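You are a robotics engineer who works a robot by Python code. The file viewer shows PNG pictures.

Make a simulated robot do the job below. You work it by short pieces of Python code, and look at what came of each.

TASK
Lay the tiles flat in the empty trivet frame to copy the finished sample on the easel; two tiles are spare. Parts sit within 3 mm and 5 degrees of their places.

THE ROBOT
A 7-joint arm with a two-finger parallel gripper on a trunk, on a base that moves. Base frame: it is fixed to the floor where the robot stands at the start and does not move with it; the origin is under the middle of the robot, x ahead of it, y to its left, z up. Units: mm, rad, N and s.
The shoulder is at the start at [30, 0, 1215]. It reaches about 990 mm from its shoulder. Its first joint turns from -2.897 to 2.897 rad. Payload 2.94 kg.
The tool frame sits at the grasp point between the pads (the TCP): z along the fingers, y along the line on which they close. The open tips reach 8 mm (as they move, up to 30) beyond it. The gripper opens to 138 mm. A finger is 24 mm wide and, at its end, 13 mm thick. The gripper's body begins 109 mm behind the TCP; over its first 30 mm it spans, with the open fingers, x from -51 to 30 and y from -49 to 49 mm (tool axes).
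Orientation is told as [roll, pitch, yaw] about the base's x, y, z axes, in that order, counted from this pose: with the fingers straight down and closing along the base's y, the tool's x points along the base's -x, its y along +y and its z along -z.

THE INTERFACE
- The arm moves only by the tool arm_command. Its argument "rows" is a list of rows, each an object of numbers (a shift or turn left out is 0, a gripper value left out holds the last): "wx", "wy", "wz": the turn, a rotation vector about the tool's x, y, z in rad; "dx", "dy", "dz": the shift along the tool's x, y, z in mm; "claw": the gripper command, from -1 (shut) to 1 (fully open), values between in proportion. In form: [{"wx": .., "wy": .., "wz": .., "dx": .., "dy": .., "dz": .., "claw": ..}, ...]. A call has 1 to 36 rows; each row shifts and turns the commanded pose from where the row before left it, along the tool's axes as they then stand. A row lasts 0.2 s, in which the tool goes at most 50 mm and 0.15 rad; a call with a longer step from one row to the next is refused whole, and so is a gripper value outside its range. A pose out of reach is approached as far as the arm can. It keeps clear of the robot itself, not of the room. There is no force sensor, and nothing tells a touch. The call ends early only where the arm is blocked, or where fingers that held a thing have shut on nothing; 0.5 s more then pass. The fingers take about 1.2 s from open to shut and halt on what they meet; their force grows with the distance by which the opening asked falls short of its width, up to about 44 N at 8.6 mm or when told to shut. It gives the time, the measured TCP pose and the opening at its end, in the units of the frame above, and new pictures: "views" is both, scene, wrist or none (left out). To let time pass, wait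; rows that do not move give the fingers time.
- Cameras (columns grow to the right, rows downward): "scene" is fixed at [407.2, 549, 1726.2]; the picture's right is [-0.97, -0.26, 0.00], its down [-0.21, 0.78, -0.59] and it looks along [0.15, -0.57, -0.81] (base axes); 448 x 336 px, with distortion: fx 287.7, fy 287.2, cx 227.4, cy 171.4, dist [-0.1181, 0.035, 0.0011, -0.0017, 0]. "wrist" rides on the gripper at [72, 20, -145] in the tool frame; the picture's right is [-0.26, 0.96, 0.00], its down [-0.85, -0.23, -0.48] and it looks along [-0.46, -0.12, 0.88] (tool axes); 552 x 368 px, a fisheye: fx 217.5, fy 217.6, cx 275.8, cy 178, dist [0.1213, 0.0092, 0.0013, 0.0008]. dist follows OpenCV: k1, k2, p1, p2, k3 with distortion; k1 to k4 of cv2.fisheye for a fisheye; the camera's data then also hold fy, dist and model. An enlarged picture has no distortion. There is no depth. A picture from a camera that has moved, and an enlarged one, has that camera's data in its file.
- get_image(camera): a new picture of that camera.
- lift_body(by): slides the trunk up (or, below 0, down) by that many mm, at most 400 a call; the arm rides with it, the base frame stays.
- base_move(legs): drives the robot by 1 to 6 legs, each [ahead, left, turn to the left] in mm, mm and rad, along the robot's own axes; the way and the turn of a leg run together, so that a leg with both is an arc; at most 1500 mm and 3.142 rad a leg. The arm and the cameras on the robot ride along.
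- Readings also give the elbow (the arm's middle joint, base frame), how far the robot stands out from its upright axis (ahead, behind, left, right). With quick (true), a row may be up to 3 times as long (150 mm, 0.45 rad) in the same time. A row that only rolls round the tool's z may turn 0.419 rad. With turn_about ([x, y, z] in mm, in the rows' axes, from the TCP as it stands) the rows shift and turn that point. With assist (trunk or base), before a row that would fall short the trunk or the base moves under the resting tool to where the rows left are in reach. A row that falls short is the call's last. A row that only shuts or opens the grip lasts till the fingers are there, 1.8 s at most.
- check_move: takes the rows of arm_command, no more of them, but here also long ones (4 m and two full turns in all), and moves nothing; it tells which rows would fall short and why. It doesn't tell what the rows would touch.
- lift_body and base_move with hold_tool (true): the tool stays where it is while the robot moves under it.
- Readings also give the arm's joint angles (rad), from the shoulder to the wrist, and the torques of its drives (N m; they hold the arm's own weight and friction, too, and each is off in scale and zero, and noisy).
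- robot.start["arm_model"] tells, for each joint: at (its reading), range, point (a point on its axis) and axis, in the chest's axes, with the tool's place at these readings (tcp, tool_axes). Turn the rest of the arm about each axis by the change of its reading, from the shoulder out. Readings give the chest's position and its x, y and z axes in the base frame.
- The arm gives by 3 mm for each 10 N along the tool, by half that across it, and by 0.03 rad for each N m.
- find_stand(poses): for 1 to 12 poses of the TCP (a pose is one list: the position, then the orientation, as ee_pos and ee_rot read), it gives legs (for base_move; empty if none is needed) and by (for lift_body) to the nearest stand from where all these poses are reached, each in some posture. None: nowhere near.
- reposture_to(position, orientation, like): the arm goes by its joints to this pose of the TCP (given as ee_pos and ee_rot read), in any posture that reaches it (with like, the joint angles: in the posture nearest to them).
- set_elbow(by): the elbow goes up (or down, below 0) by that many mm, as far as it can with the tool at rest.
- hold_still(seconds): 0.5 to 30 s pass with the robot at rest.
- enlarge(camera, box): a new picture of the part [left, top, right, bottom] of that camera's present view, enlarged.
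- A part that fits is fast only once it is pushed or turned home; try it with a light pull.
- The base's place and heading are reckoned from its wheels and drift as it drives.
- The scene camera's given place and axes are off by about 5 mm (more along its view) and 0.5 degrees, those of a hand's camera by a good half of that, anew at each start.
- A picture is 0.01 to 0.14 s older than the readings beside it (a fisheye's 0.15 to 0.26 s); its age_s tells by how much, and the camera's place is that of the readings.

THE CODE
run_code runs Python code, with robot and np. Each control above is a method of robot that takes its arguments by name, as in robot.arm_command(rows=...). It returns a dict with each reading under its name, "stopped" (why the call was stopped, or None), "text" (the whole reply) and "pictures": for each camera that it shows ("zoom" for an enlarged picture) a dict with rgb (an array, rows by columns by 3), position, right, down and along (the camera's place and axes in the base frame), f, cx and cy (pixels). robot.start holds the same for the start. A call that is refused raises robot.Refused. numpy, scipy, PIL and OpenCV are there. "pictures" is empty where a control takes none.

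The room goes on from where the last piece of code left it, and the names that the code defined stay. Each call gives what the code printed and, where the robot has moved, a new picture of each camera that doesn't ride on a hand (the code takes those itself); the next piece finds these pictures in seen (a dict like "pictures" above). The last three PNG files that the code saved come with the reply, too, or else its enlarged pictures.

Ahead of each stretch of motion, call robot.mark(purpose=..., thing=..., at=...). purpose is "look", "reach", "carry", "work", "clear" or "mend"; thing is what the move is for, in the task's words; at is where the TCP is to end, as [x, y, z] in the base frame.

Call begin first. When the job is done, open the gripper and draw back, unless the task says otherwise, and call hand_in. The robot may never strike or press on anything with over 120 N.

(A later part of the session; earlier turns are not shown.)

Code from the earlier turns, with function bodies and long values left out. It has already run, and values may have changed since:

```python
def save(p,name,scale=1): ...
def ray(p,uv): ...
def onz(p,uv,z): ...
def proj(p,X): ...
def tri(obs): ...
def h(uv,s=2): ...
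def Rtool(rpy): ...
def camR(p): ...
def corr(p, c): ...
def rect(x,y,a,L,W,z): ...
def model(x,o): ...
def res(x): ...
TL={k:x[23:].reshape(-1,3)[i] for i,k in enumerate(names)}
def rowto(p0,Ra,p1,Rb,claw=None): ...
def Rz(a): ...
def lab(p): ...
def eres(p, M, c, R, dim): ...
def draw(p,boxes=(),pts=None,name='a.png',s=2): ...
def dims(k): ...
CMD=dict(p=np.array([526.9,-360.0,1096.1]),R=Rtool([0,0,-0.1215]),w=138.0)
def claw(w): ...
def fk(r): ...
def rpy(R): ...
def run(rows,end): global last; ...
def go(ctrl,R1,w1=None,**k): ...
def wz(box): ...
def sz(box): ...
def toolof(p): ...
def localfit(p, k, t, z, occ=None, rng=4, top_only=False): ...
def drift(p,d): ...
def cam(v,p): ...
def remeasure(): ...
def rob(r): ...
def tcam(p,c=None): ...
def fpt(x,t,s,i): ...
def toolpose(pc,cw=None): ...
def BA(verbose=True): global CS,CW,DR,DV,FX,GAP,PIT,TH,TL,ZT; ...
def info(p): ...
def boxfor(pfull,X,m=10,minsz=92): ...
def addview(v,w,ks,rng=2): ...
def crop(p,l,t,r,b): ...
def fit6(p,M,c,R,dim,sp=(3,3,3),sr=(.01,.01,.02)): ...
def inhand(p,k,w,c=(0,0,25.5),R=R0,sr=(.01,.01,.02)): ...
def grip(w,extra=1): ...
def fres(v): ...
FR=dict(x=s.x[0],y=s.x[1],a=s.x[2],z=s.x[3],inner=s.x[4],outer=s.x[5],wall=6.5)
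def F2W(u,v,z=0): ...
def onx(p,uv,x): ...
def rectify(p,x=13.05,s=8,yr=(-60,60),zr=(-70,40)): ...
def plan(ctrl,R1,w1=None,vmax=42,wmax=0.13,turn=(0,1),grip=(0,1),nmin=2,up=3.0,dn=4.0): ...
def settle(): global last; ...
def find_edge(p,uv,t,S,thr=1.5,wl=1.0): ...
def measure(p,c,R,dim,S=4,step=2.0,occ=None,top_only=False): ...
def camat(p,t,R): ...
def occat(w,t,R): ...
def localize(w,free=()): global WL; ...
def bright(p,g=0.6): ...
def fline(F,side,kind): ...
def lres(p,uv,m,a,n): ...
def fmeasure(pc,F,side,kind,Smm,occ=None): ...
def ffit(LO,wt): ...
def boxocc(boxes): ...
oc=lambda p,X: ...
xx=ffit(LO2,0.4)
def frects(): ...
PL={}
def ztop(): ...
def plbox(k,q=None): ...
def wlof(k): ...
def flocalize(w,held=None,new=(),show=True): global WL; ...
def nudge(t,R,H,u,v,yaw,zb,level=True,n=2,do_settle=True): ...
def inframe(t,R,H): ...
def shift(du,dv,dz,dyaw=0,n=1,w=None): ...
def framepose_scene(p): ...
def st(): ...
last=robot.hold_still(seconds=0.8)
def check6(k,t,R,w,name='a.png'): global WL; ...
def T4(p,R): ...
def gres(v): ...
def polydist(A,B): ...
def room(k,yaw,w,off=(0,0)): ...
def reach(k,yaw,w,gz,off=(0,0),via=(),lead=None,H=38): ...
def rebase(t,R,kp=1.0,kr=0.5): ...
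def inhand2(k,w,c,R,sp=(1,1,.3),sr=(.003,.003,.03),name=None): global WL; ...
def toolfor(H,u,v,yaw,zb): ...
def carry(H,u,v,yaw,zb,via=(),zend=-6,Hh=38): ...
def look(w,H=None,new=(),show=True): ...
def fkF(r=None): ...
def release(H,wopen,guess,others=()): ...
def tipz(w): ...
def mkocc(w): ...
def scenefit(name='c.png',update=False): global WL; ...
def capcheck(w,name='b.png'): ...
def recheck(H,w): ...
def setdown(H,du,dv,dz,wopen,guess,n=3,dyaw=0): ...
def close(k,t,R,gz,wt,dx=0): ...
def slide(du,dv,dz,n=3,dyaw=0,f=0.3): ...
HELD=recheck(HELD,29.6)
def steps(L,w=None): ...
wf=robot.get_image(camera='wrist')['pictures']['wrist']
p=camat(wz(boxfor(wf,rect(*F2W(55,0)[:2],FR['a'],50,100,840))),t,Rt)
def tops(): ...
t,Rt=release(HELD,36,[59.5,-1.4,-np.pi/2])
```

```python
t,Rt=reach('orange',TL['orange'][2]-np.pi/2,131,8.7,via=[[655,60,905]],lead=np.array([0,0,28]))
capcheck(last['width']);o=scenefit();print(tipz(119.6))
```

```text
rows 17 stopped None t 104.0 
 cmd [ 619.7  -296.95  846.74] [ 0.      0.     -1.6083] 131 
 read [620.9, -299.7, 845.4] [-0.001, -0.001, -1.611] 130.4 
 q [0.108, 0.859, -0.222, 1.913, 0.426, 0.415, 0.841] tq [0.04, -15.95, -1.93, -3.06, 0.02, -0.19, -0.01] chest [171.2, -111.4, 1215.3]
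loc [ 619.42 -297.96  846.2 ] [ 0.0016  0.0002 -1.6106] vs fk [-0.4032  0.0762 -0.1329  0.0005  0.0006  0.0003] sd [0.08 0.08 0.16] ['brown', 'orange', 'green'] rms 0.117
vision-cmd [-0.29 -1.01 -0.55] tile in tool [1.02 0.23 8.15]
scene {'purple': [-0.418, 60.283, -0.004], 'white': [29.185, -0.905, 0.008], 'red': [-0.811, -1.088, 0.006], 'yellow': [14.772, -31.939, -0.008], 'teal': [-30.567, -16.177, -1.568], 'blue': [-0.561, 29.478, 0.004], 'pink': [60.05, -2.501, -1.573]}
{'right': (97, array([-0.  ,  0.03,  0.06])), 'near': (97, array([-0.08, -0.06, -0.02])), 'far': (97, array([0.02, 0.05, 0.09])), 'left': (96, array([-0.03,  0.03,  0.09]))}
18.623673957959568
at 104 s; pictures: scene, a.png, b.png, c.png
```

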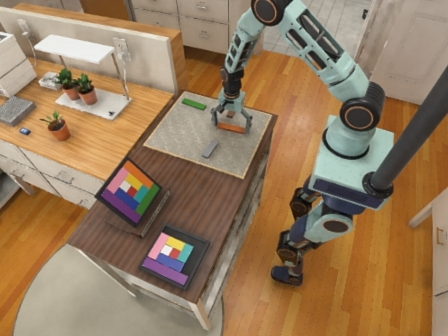

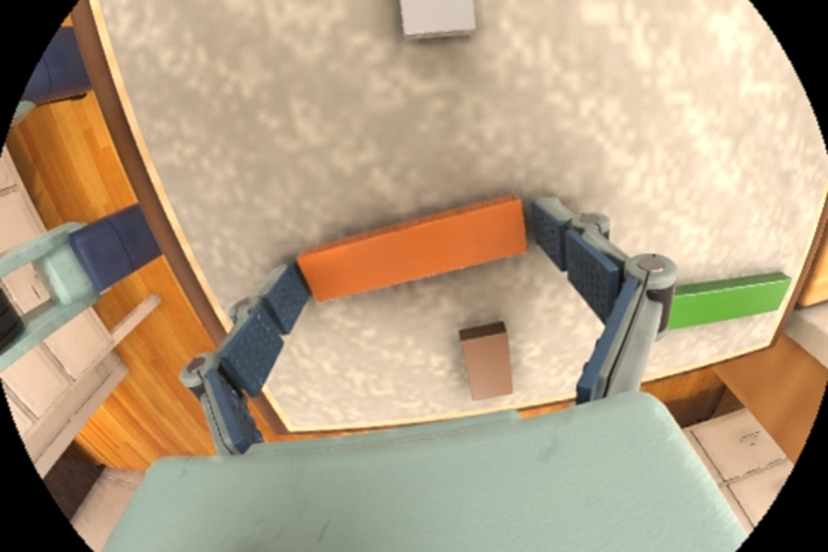

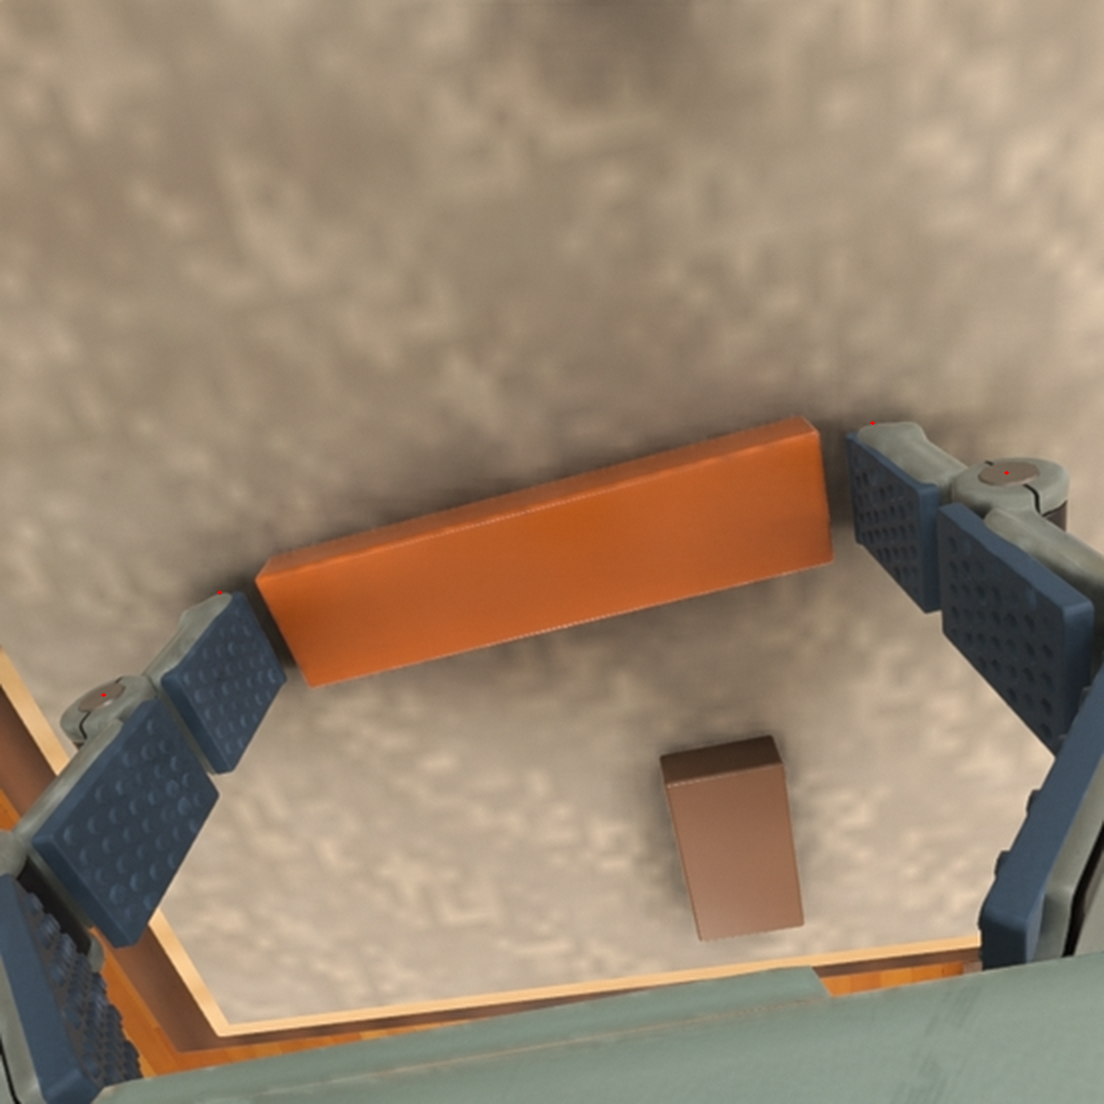

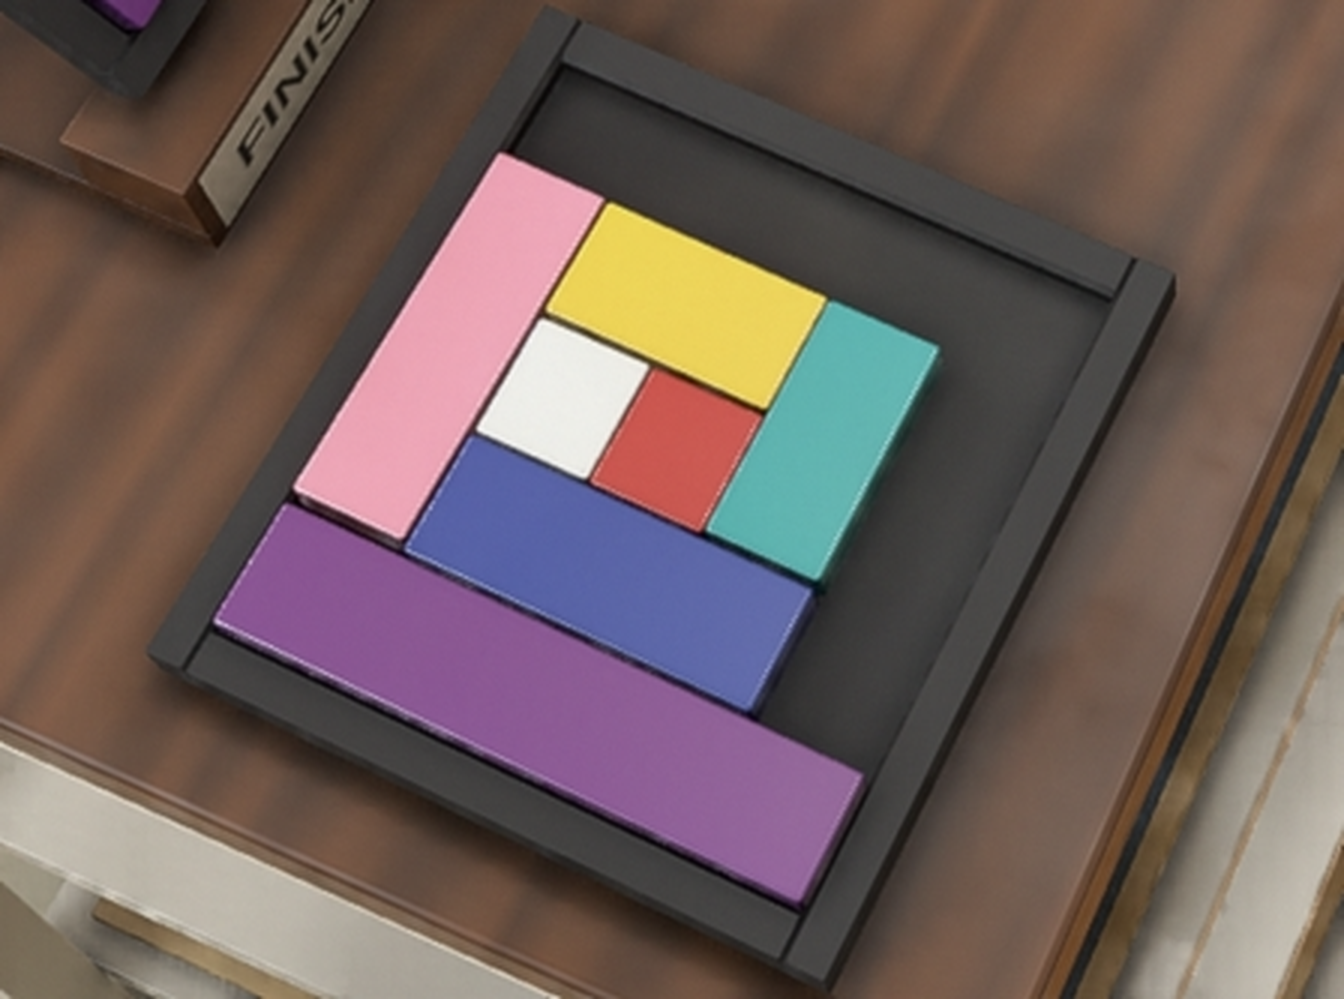

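```python
PL['pink']=np.array([59.8,-2.2,-1.577])
HELD=close('orange',t,Rt,9.3,119.6)
assert HELD[1][2]<10.1
FOFF=np.array([0.9,-1.0,-1.3])
carry(HELD,14.3,-66.0,0,3.0,via=[[625,-10,897]],zend=-1,Hh=34)
HELD=recheck(HELD,119.6);TIP=tipz(last['width'])
t,Rt=look(119.6,HELD);capcheck(last['width'],'c.png')
```

```text
rows 3 stopped None t 105.5 
 cmd [ 619.53 -297.55  847.56] [ 0.0005  0.0001 -1.609 ] 109.6 
 read [619.6, -298.9, 847.5] [0.001, -0.003, -1.611] 119.7 
 q [0.106, 0.853, -0.223, 1.915, 0.426, 0.415, 0.843] tq [0.08, -14.95, -1.77, -2.95, -0.01, -0.25, -0.07] chest [171.0, -111.3, 1215.3]
loc [ 619.51 -297.33  847.68] [ 0.0034 -0.0023 -1.6119] vs fk [-0.5978  0.8855 -0.0446 -0.0007  0.0004  0.0004] sd [0.11 0.23 0.24] ['brown', 'green'] rms 0.147
tile in tool [0.41 0.14 9.63]
in hand [ 1.   -0.    9.66] moved [ 0.59 -0.    0.02] [-0.0003 -0.     -0.0017] rms 0.07 [0.5  0.02 0.05] 0.0005 [110 114 110]
rows 16 stopped None t 109.0 
 cmd [658.38 222.99 859.04] [ 0.0018 -0.0016 -1.7268] 109.6 
 read [658.8, 222.3, 858.9] [0.004, -0.004, -1.727] 119.7 
 q [-1.016, 1.045, -0.387, 1.457, 0.501, 0.737, 2.033] tq [0.24, -19.27, -4.22, -4.59, 0.06, -0.24, -0.04] chest [171.2, -111.2, 1215.3]
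in hand [ 1.08 -0.    9.58] moved [ 0.08  0.   -0.08] [-0.0003  0.     -0.0001] rms 0.06 [0.5  0.02 0.05] 0.0005 [110 114 110]
floc [660.19 221.52 857.16] [ 0.0043 -0.0024 -1.7299] vs fk [-0.3227  0.3881 -0.5584  0.0006  0.0008 -0.0004] sd [0.06 0.04 0.06] []
   {'near.o': (135, -0.04), 'near.cb': (120, 0.0), 'near.ct': (112, 0.07), 'left.o': (42, -0.02), 'far.o': (67, -0.0), 'far.ct': (55, 0.01)} {'purple': (224, 0.05), 'white': (48, 0.13), 'red': (64, 0.16), 'yellow': (103, 0.18), 'teal': (104, 0.18), 'blue': (141, 0.14), 'pink': (144, 0.08)}
vision-cmd [ 1.81 -1.47 -1.88] [-0.0012 -0.0023 -0.0031]
t 109.5 tq [-0.21, -18.91, -4.68, -4.81, -0.04, -0.13, 0.0] q [-58.2  59.8 -22.3  83.6  28.7  42.2 116.6] [658.9, 222.0, 859.2] 119.7
tile u,v [ 15.29 -66.25] bottom over rim 2.50 rpy [-0.0007 -0.001  -0.0019] tips over rim 4.48
at 110 s; pictures: scene, b.png, a.png, c.png
```

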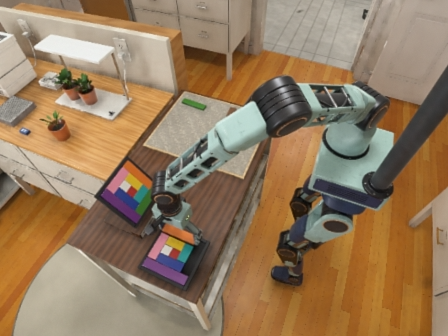

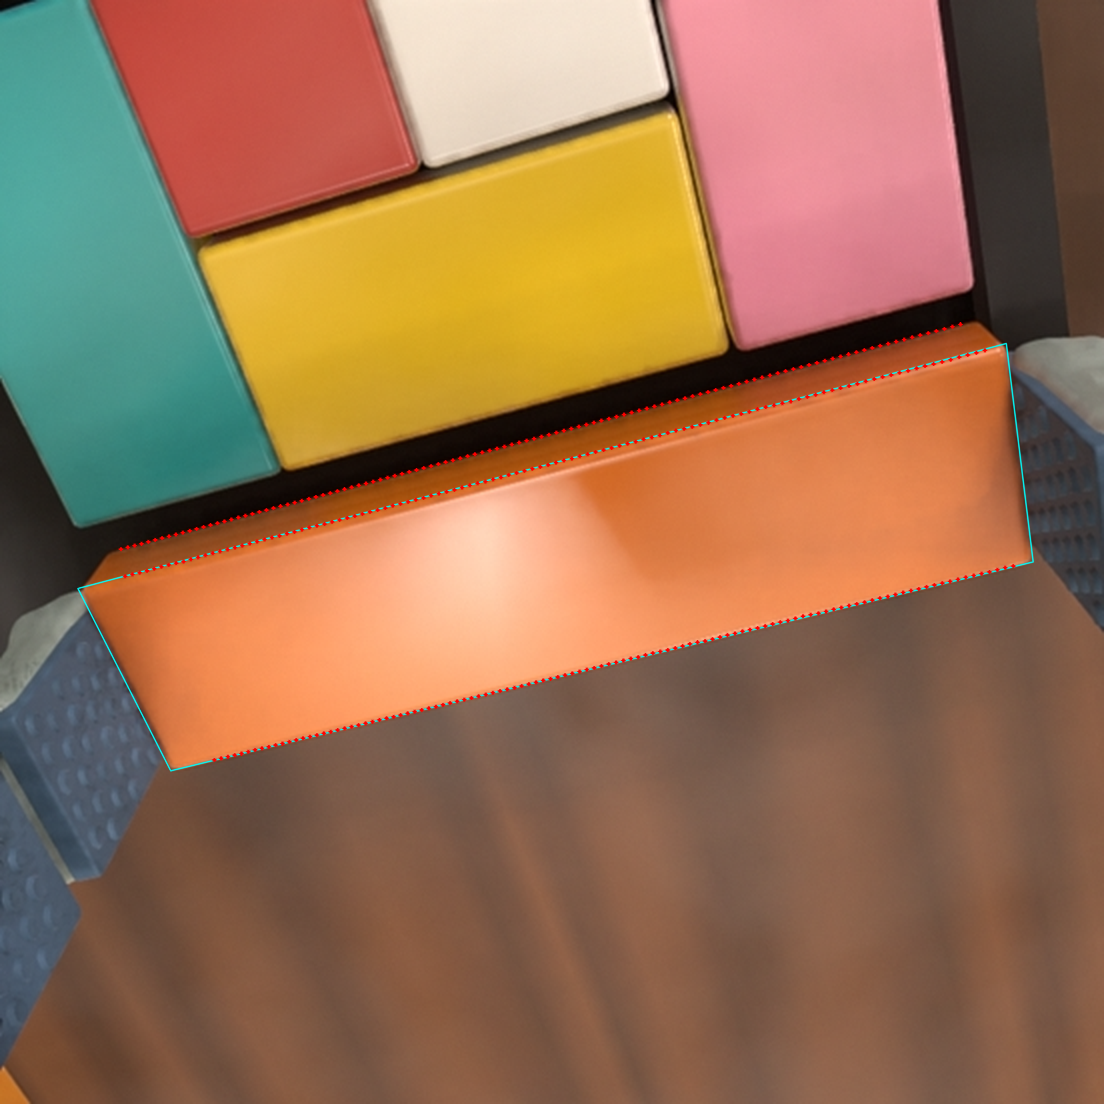

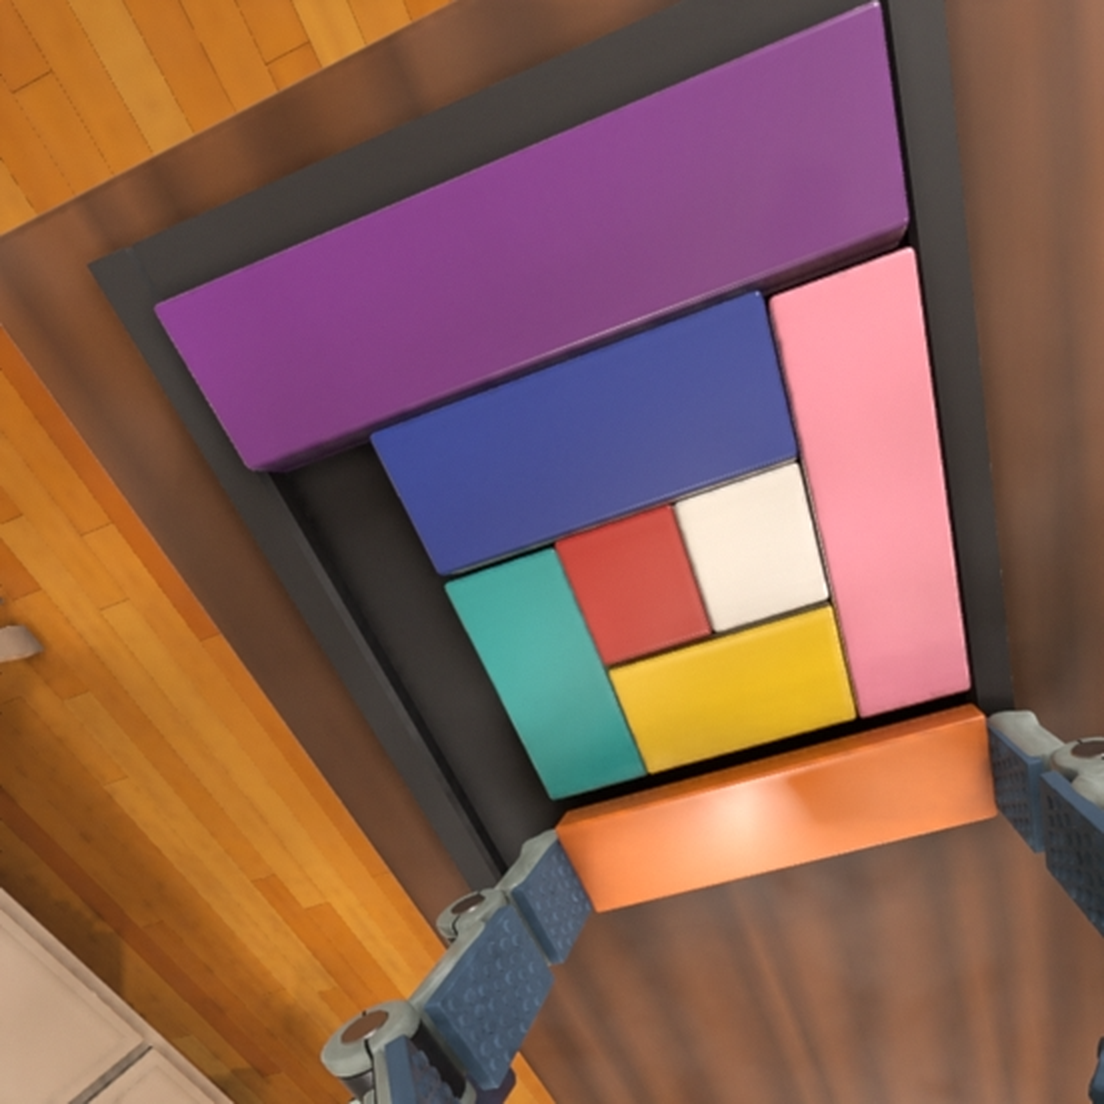

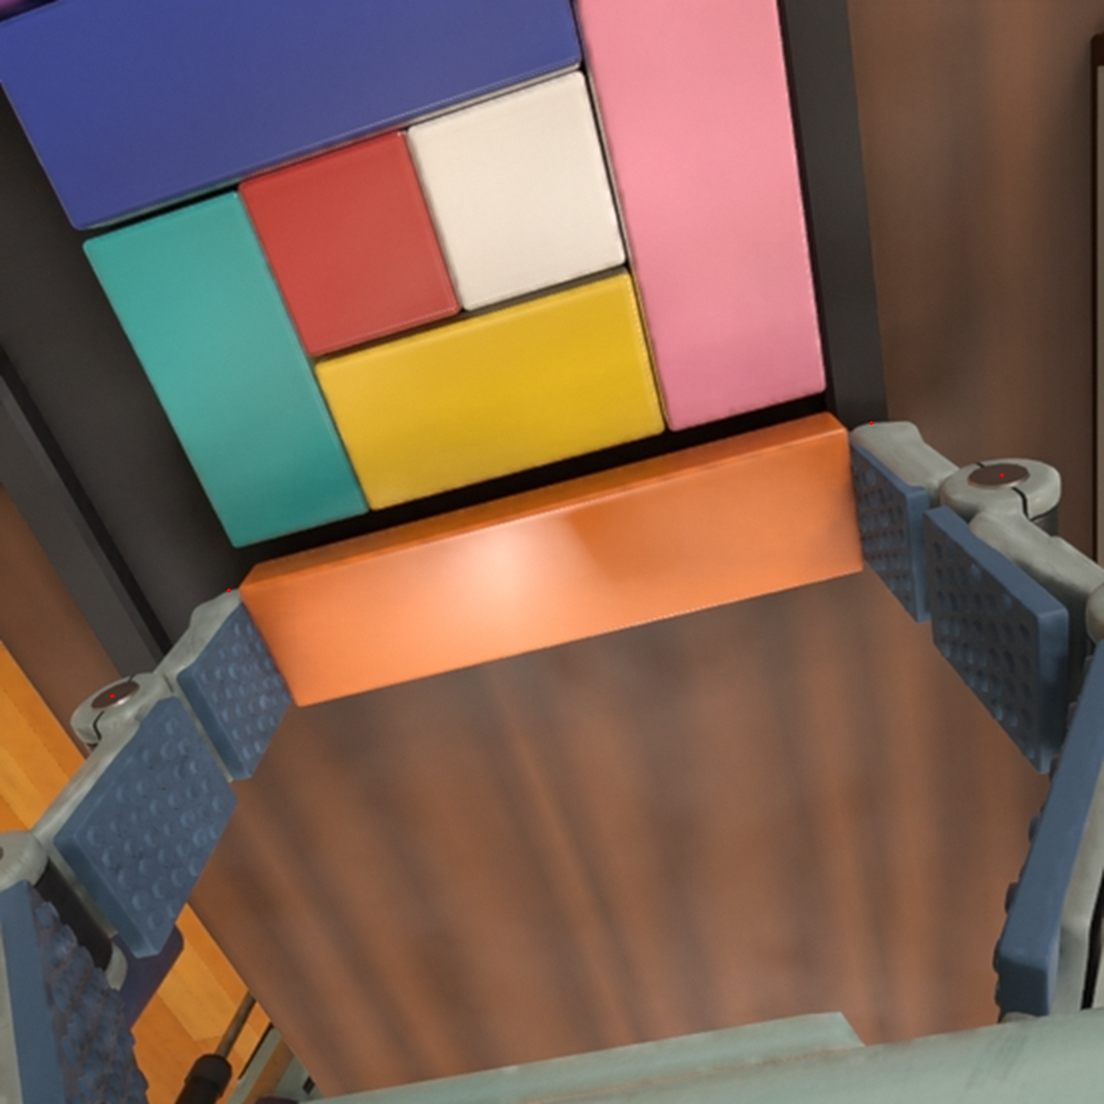

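```python
steps([(-0.3,1.6,-1.0),(-0.2,2.3,-0.3),(-0.1,1.9,0),(0,1.1,0),(0,0.5,0)]);settle()
for k,dv in dict(pink=2.3,yellow=2.1,teal=1.5,white=0.5,red=0.6).items(): PL[k][1]+=dv
t,Rt=look(119.6,HELD,new=('pink','yellow','teal','white','red','blue'));print({k:v.round(3) for k,v in PL.items()})
recheck(HELD,119.6)
```

```text
rows 5 stopped None t 110.7 
 cmd [658.93 230.39 857.74] [ 0.0018 -0.0016 -1.7268] 109.6 
 read [659.5, 228.6, 855.9] [0.004, -0.006, -1.727] 119.7 
 q [-1.025, 1.056, -0.391, 1.438, 0.499, 0.747, 2.051] tq [-0.47, -19.43, -4.04, -4.69, 0.12, -0.28, -0.04] chest [171.2, -111.2, 1215.3]
floc [659.81 228.75 855.68] [ 0.0042 -0.0037 -1.7299] vs fk [ 0.178  -0.359  -0.1488 -0.0012  0.0005 -0.0003] sd [0.06 0.05 0.05] [0.067 0.163 0.002 0.187 0.111 0.006 0.107 0.159 0.006 0.218 0.163 0.016
 0.132 0.131 0.011 0.126 0.075 0.003]
   {'near.o': (123, -0.04), 'near.cb': (111, 0.01), 'near.ct': (103, 0.07), 'left.o': (48, -0.02), 'right.o': (118, -0.01), 'far.o': (98, -0.0), 'far.ct': (12, 0.08)} {'purple': (224, 0.05), 'white': (64, 0.24), 'red': (64, 0.09), 'yellow': (68, 0.07), 'teal': (88, 0.12), 'blue': (144, 0.08), 'pink': (128, 0.03)}
vision-cmd [ 0.88 -1.64 -2.06] [-0.0025 -0.002  -0.0031]
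t 111.2 tq [-0.62, -19.27, -4.19, -5.18, 0.12, -0.2, 0.0] q [-58.7  60.5 -22.3  82.4  28.7  42.7 117.5] [659.4, 228.7, 856.0] 119.7
tile u,v [ 13.78 -59.18] bottom over rim 1.02 rpy [-0.002  -0.0009 -0.0019] tips over rim 3.00
{'purple': array([-0.48 , 60.613, -0.001]), 'white': array([28.843, -0.392, -0.001]), 'red': array([-1.009, -0.355, -0.001]), 'yellow': array([ 14.167, -29.984,   0.001]), 'teal': array([-30.502, -14.564,  -1.571]), 'blue': array([-0.697, 29.865, -0.   ]), 'pink': array([59.92 ,  0.221, -1.572])}
in hand [0.75 0.   9.63] moved [-0.32  0.    0.05] [-0.0003 -0.      0.0013] rms 0.26 [0.5  0.03 0.05] 0.0007 [ 66 111 112]
at 111 s; pictures: scene, a.png, b.png
```

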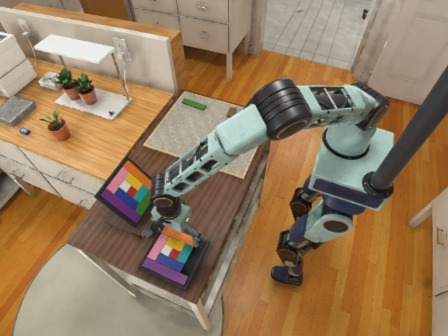

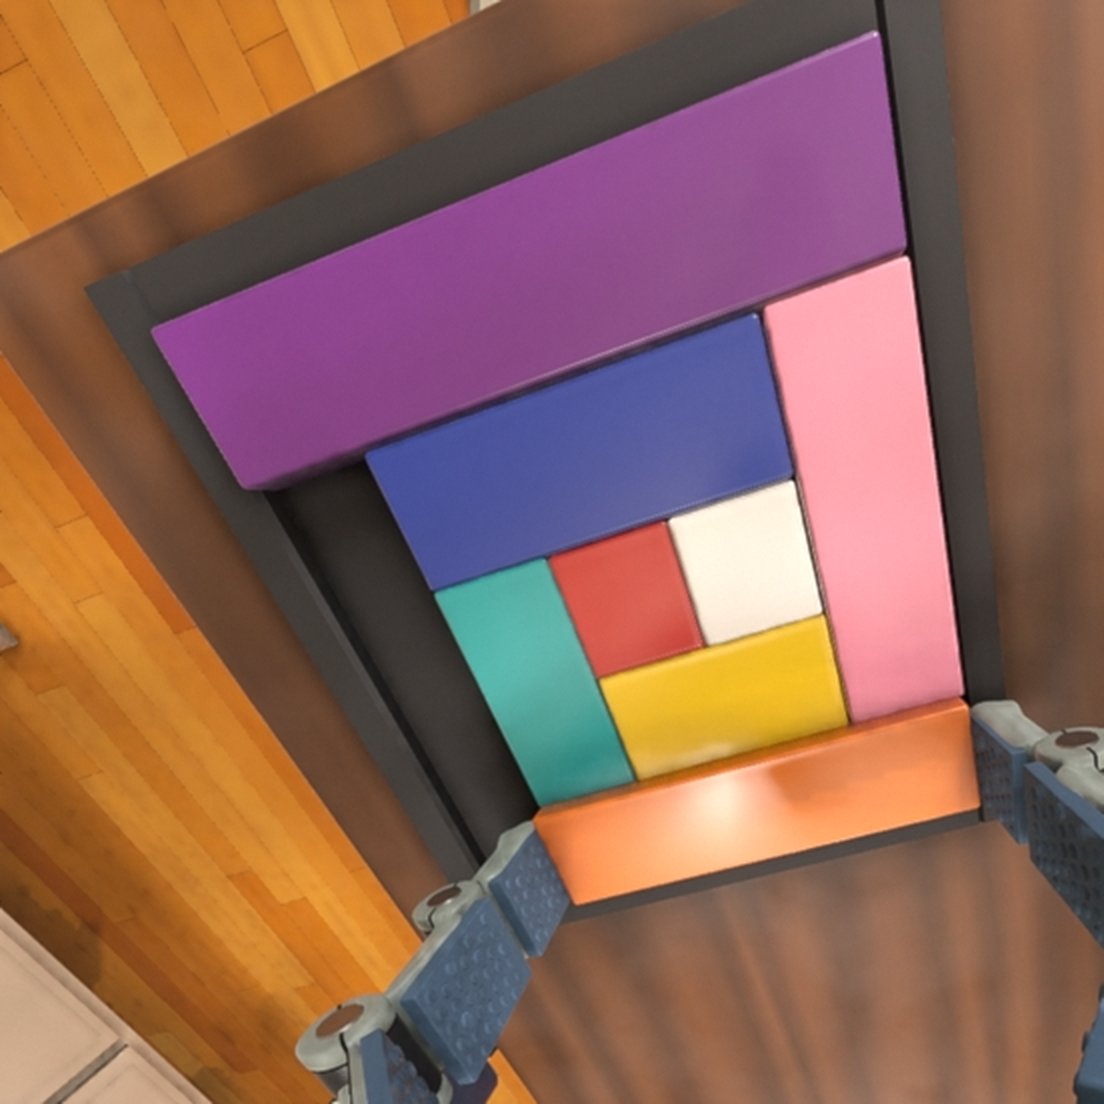

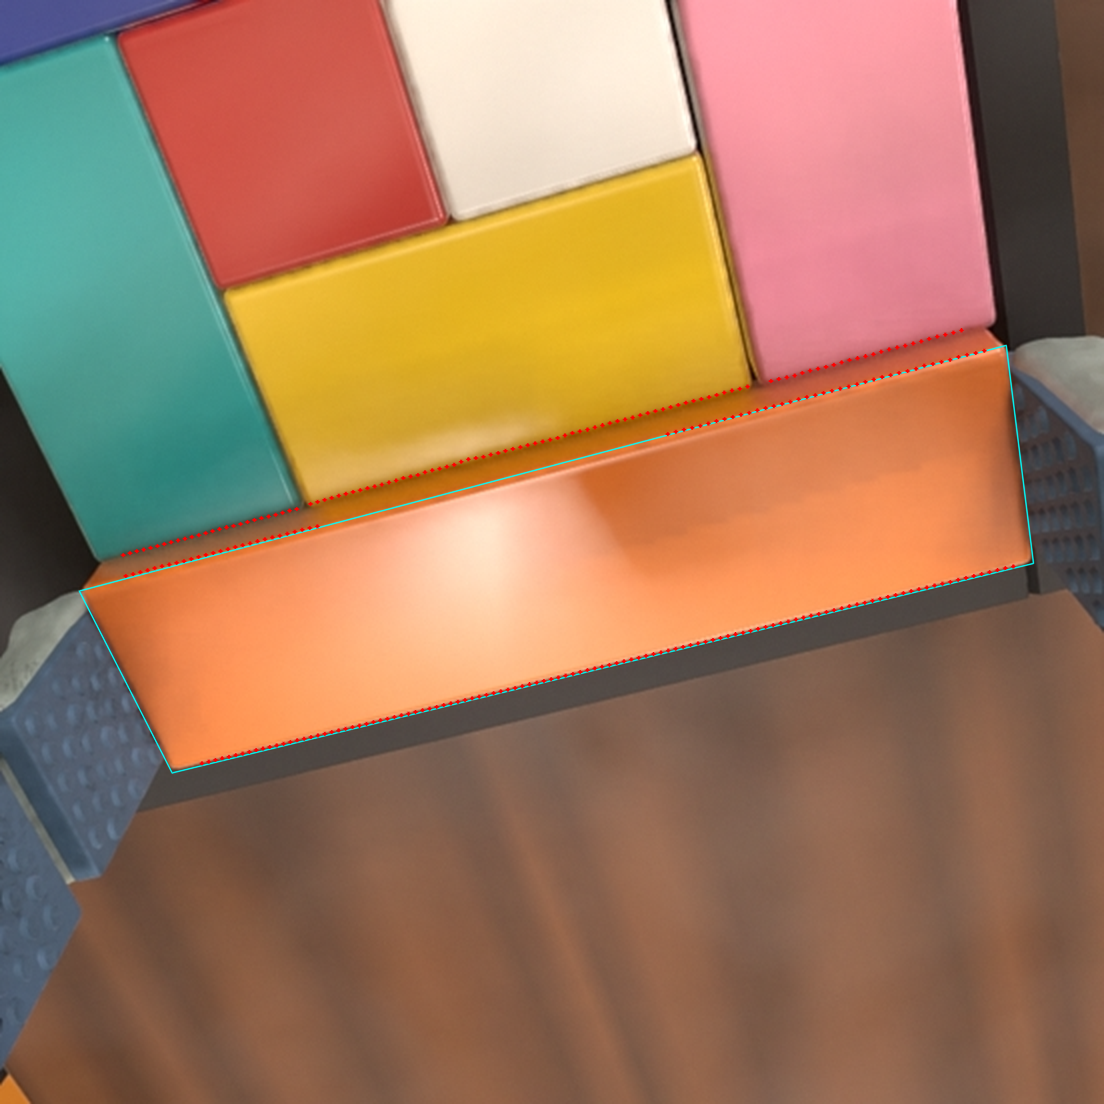

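```python
steps([(0.7,-0.5,-1.0),(0.4,-0.2,-1.0),(0.1,0,-0.3)]);settle()
t,Rt=look(119.6,HELD);c_,e_=inframe(t,Rt,HELD)
if c_[0]<15.75 and -60.6<c_[1]<-59.2:
    t,Rt=release(HELD,125,[c_[0],c_[1],e_[2]],others=('pink','yellow','teal'))
```

```text
rows 3 stopped None t 112.0 
 cmd [660.01 229.52 855.44] [ 0.0018 -0.0016 -1.7268] 109.6 
 read [660.8, 229.3, 854.5] [0.004, -0.004, -1.727] 119.7 
 q [-1.021, 1.061, -0.387, 1.435, 0.501, 0.744, 2.047] tq [0.02, -19.12, -4.41, -4.56, 0.0, -0.21, 0.0] chest [171.2, -111.3, 1215.3]
floc [660.85 228.18 853.49] [ 0.0043 -0.0027 -1.7298] vs fk [ 0.2821 -0.0998 -0.0339  0.0002 -0.0001 -0.0023] sd [0.04 0.05 0.05] []
   {'near.o': (127, -0.03), 'near.cb': (114, 0.01), 'near.ct': (103, 0.07), 'left.o': (47, -0.05), 'right.o': (117, -0.01), 'far.o': (61, 0.01), 'far.ct': (9, -0.0)} {'purple': (223, 0.05), 'white': (48, 0.31), 'red': (48, 0.13), 'yellow': (31, 0.19), 'teal': (83, 0.15), 'blue': (101, 0.21), 'pink': (118, 0.06)}
vision-cmd [ 0.83 -1.33 -1.95] [-0.0015 -0.0023 -0.0031]
t 112.5 tq [-0.22, -18.99, -4.71, -4.82, -0.03, -0.14, 0.02] q [-58.5  60.8 -22.2  82.2  28.7  42.6 117.3] [660.8, 229.1, 854.6] 119.7
tile u,v [ 14.9  -59.57] bottom over rim -1.17 rpy [-0.001  -0.001  -0.0019] tips over rim 0.80
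tile u,v [ 14.9  -59.57] bottom over rim -1.17 rpy [-0.001  -0.001  -0.0019] tips over rim 0.80
rows 2 stopped None t 113.2 
 cmd [660.01 229.52 855.44] [ 0.0018 -0.0016 -1.7268] 125 
 read [660.9, 229.2, 854.7] [0.004, -0.004, -1.727] 124.6 
 q [-1.021, 1.061, -0.387, 1.435, 0.501, 0.744, 2.047] tq [-0.18, -18.64, -4.39, -4.6, -0.04, -0.15, 0.01] chest [171.1, -111.3, 1215.3]
floc [661.   228.16 853.56] [ 0.0041 -0.0025 -1.7299] vs fk [ 0.4399 -0.1181  0.0432  0.0004  0.0001 -0.0024] sd [0.05 0.05 0.05] [0.165 0.072 0.002 0.068 0.157 0.002 0.186 0.112 0.006 0.12  0.167 0.007]
   {'near.o': (128, -0.03), 'near.cb': (112, 0.0), 'near.ct': (98, 0.07), 'left.o': (48, -0.04), 'right.o': (119, -0.01), 'far.o': (62, 0.02)} {'purple': (224, 0.05), 'white': (48, 0.34), 'red': (48, 0.15), 'yellow': (69, 0.05), 'teal': (87, 0.17), 'blue': (102, 0.19), 'pink': (135, 0.03), 'orange': (167, 0.09)}
vision-cmd [ 0.99 -1.35 -1.87] [-0.0013 -0.0021 -0.0031]
t 113.2 tq [-0.18, -18.64, -4.39, -4.6, -0.04, -0.15, 0.01] q [-58.5  60.8 -22.2  82.2  28.7  42.6 117.3] [660.9, 229.2, 854.7] 124.6
{'purple': array([-0.48 , 60.613, -0.001]), 'white': array([28.843, -0.392, -0.001]), 'red': array([-1.009, -0.355, -0.001]), 'yellow': array([ 14.275, -30.216,  -0.004]), 'teal': array([-30.335, -15.226,  -1.572]), 'blue': array([-0.697, 29.865, -0.   ]), 'pink': array([59.994, -0.202, -1.571]), 'orange': array([ 14.972, -59.718,  -0.002])}
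at 113 s; pictures: scene, a.png
```

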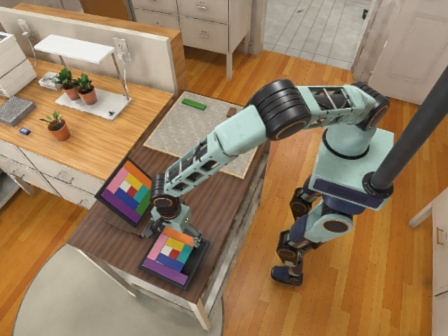

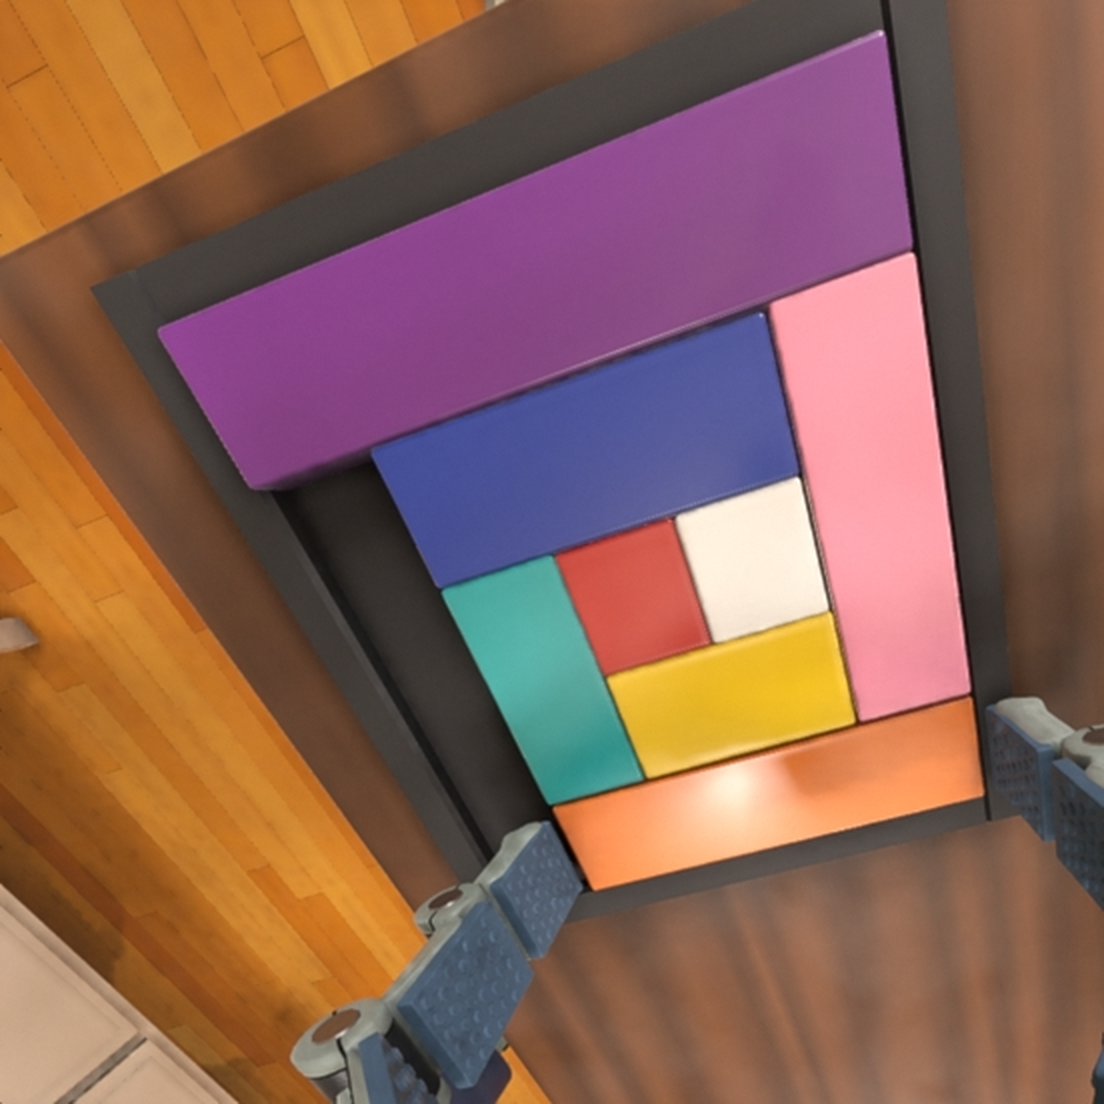

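```python
PL['teal'][1]=-14.7;PL['pink'][1]=0.2;PL['yellow'][1]=-29.8
t,Rt=reach('green',TL['green'][2],44,22.4,via=[[670,20,915]],lead=np.array([0,0,42]))
o=scenefit()
```

```text
rows 19 stopped None t 117.4 
 cmd [ 825.62 -401.89  860.44] [ 0.      0.     -0.2144] 44 
 read [825.0, -401.0, 861.9] [0.0, -0.002, -0.217] 44.1 
 q [0.3, 1.342, -0.023, 0.705, 0.026, 1.094, -0.223] tq [-0.28, -22.19, -0.2, -6.01, -0.03, -0.2, 0.06] chest [171.2, -111.3, 1215.3]
loc [ 825.39 -400.32  862.43] [ 0.0009 -0.0004 -0.2161] vs fk [ 0.3138  0.3826  1.0511 -0.0001  0.0001 -0.0003] sd [0.12 0.08 0.24] ['green'] rms 0.105
vision-cmd [-0.22  1.58  1.98] tile in tool [-0.55 -1.52 24.38]
scene {'purple': [-0.391, 60.279, -0.004], 'white': [29.23, 0.308, 0.001], 'red': [-0.72, 0.363, 0.0], 'yellow': [14.995, -29.351, -0.003], 'teal': [-30.445, -14.444, -1.571], 'blue': [-0.559, 30.425, -0.005], 'pink': [60.171, 1.154, -1.569], 'orange': [14.64, -60.364, -0.002]}
{'right': (97, array([-0.  ,  0.03,  0.06])), 'near': (97, array([-0.07, -0.06, -0.02])), 'far': (97, array([0.01, 0.04, 0.08])), 'left': (93, array([-0.02,  0.02,  0.1 ]))}
at 118 s; pictures: scene, a.png, c.png
```

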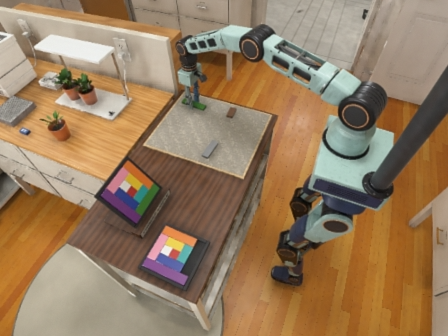

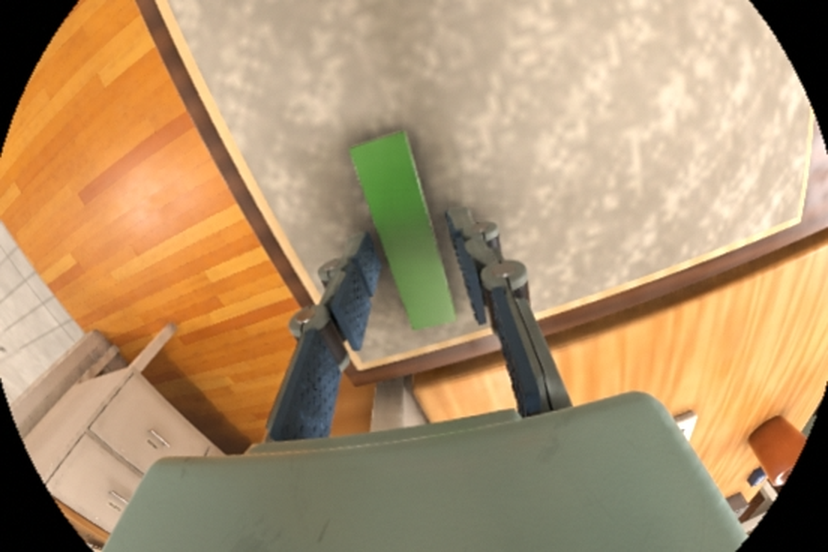

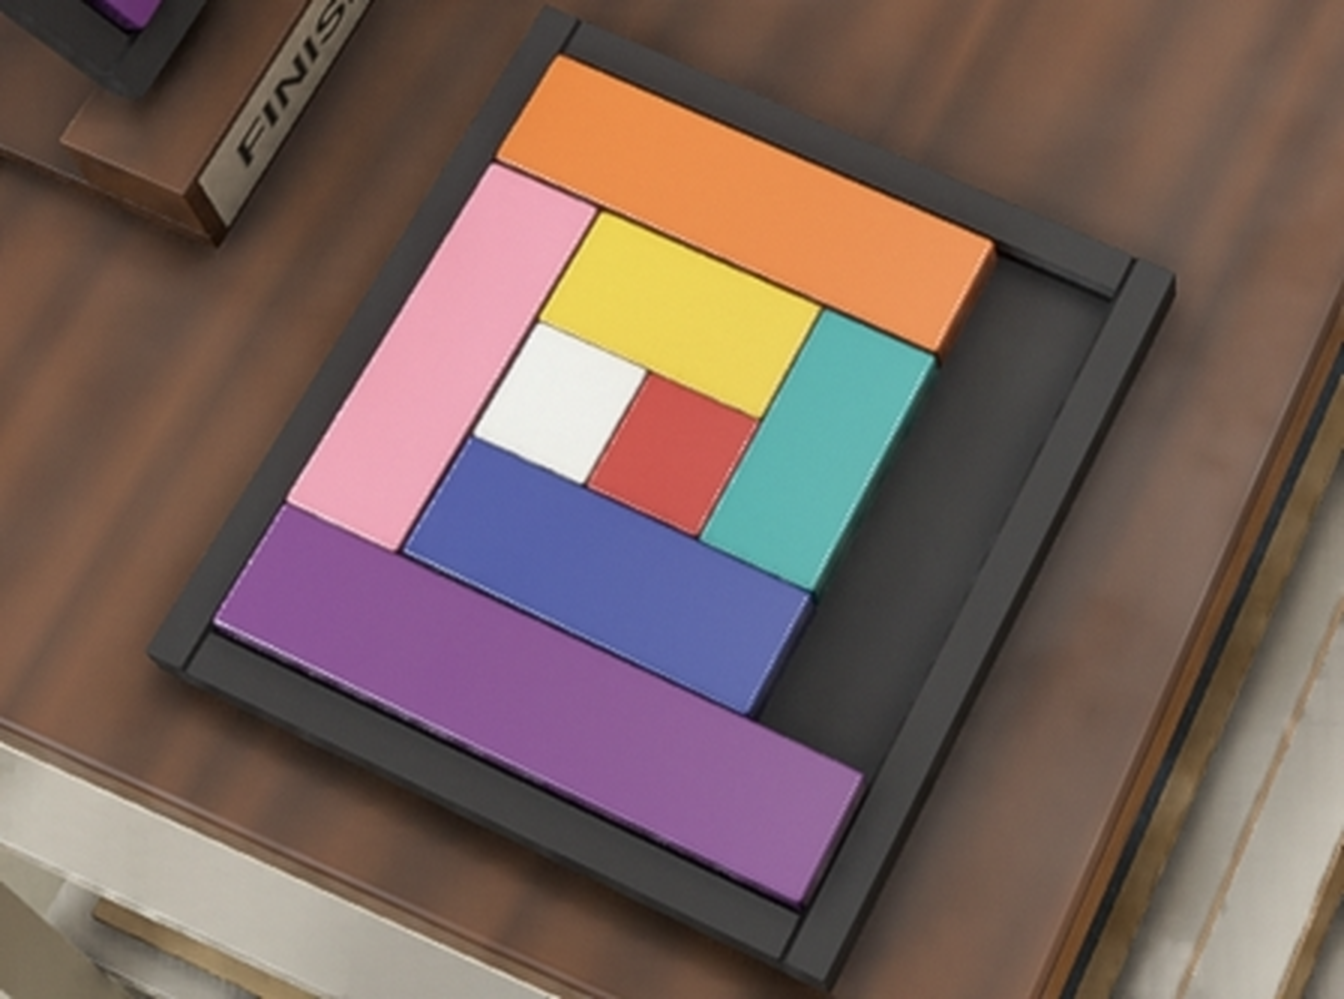

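```python
PL.update(white=np.array([29.0,0.2,0]),red=np.array([-0.8,0.2,0]),yellow=np.array([14.5,-29.5,0]),teal=np.array([-30.45,-14.5,-np.pi/2]),blue=np.array([-0.65,30.2,-0.002]),pink=np.array([60,0.5,-np.pi/2]),orange=np.array([14.9,-59.9,-0.002]))
CMD['p']=CMD['p'].copy()
HELD=close('green',t,Rt,22.3,29.6);TIP=31.35
assert HELD[1][2]<23.0
FOFF=np.array([0.9,-1.2,-1.5])
carry(HELD,-62.5,-16.5,-np.pi/2,8.5,via=[[730,-180,912],[615,30,912]],zend=3.3,Hh=28)
HELD=recheck(HELD,29.6)
t,Rt=look(29.6,HELD)
```

```text
rows 3 stopped None t 119.0 
 cmd [ 825.48 -400.95  859.55] [ 0.0003 -0.0001 -0.2149] 19.6 
 read [825.5, -400.5, 859.9] [0.0, -0.002, -0.217] 29.8 
 q [0.3, 1.344, -0.023, 0.705, 0.026, 1.091, -0.222] tq [-0.12, -21.37, -0.19, -6.47, -0.02, 0.07, 0.0] chest [171.1, -111.3, 1215.3]
loc [ 825.66 -400.96  860.19] [ 0.0005 -0.0019 -0.2174] vs fk [-0.0059 -0.008   0.0665 -0.      0.0003 -0.    ] sd [1.   1.   0.28] ['green'] rms 0.16
tile in tool [-0.52 -0.02 22.15]
in hand [-0.49  0.03 22.13] moved [ 0.03  0.03 -0.02] [ 0.     -0.0002 -0.001 ] rms 0.03 [0.04 0.02 0.04] 0.0005 [23  0 74  0 21  0 24]
rows 21 stopped None t 123.8 
 cmd [590.39 285.47 877.21] [-0.001  -0.0014 -1.7265] 19.6 
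 read [588.9, 283.1, 876.1] [-0.001, -0.007, -1.724] 29.8 
 q [-1.194, 0.99, -0.398, 1.518, 0.497, 0.742, 2.185] tq [-0.57, -18.8, -4.53, -4.53, 0.0, -0.21, 0.0] chest [171.2, -111.2, 1215.3]
in hand [-0.36 -0.   22.08] moved [ 0.12 -0.03 -0.05] [-0.     -0.0003 -0.0003] rms 0.04 [0.04 0.02 0.05] 0.0005 [42  0 74  0 21  0 24]
floc [590.06 283.4  875.23] [-0.0026 -0.0053 -1.724 ] vs fk [ 0.7271  0.2051  0.7135  0.0009  0.0006 -0.0012] sd [0.06 0.05 0.1 ] []
   {'near.o': (72, 0.01), 'left.o': (118, -0.01), 'far.o': (162, 0.01), 'right.o': (56, 0.05), 'left.ct': (34, -0.08)} {'purple': (191, 0.14), 'white': (64, 0.07), 'red': (64, 0.14), 'yellow': (85, 0.16), 'teal': (44, 0.12), 'blue': (142, 0.09), 'pink': (129, 0.22), 'orange': (107, 0.12)}
vision-cmd [-0.33 -2.07 -1.98] [-0.0036  0.0022  0.0025]
t 124.3 tq [-0.09, -18.23, -4.67, -4.83, -0.03, -0.13, 0.01] q [-68.4  56.7 -22.8  87.   28.5  42.5 125.2] [588.9, 283.3, 876.2] 29.8
tile u,v [-63.68 -17.5 ] bottom over rim 8.07 rpy [-0.0032 -0.0038 -1.5672] tips over rim 9.79
at 124 s; pictures: scene, b.png, a.png
```

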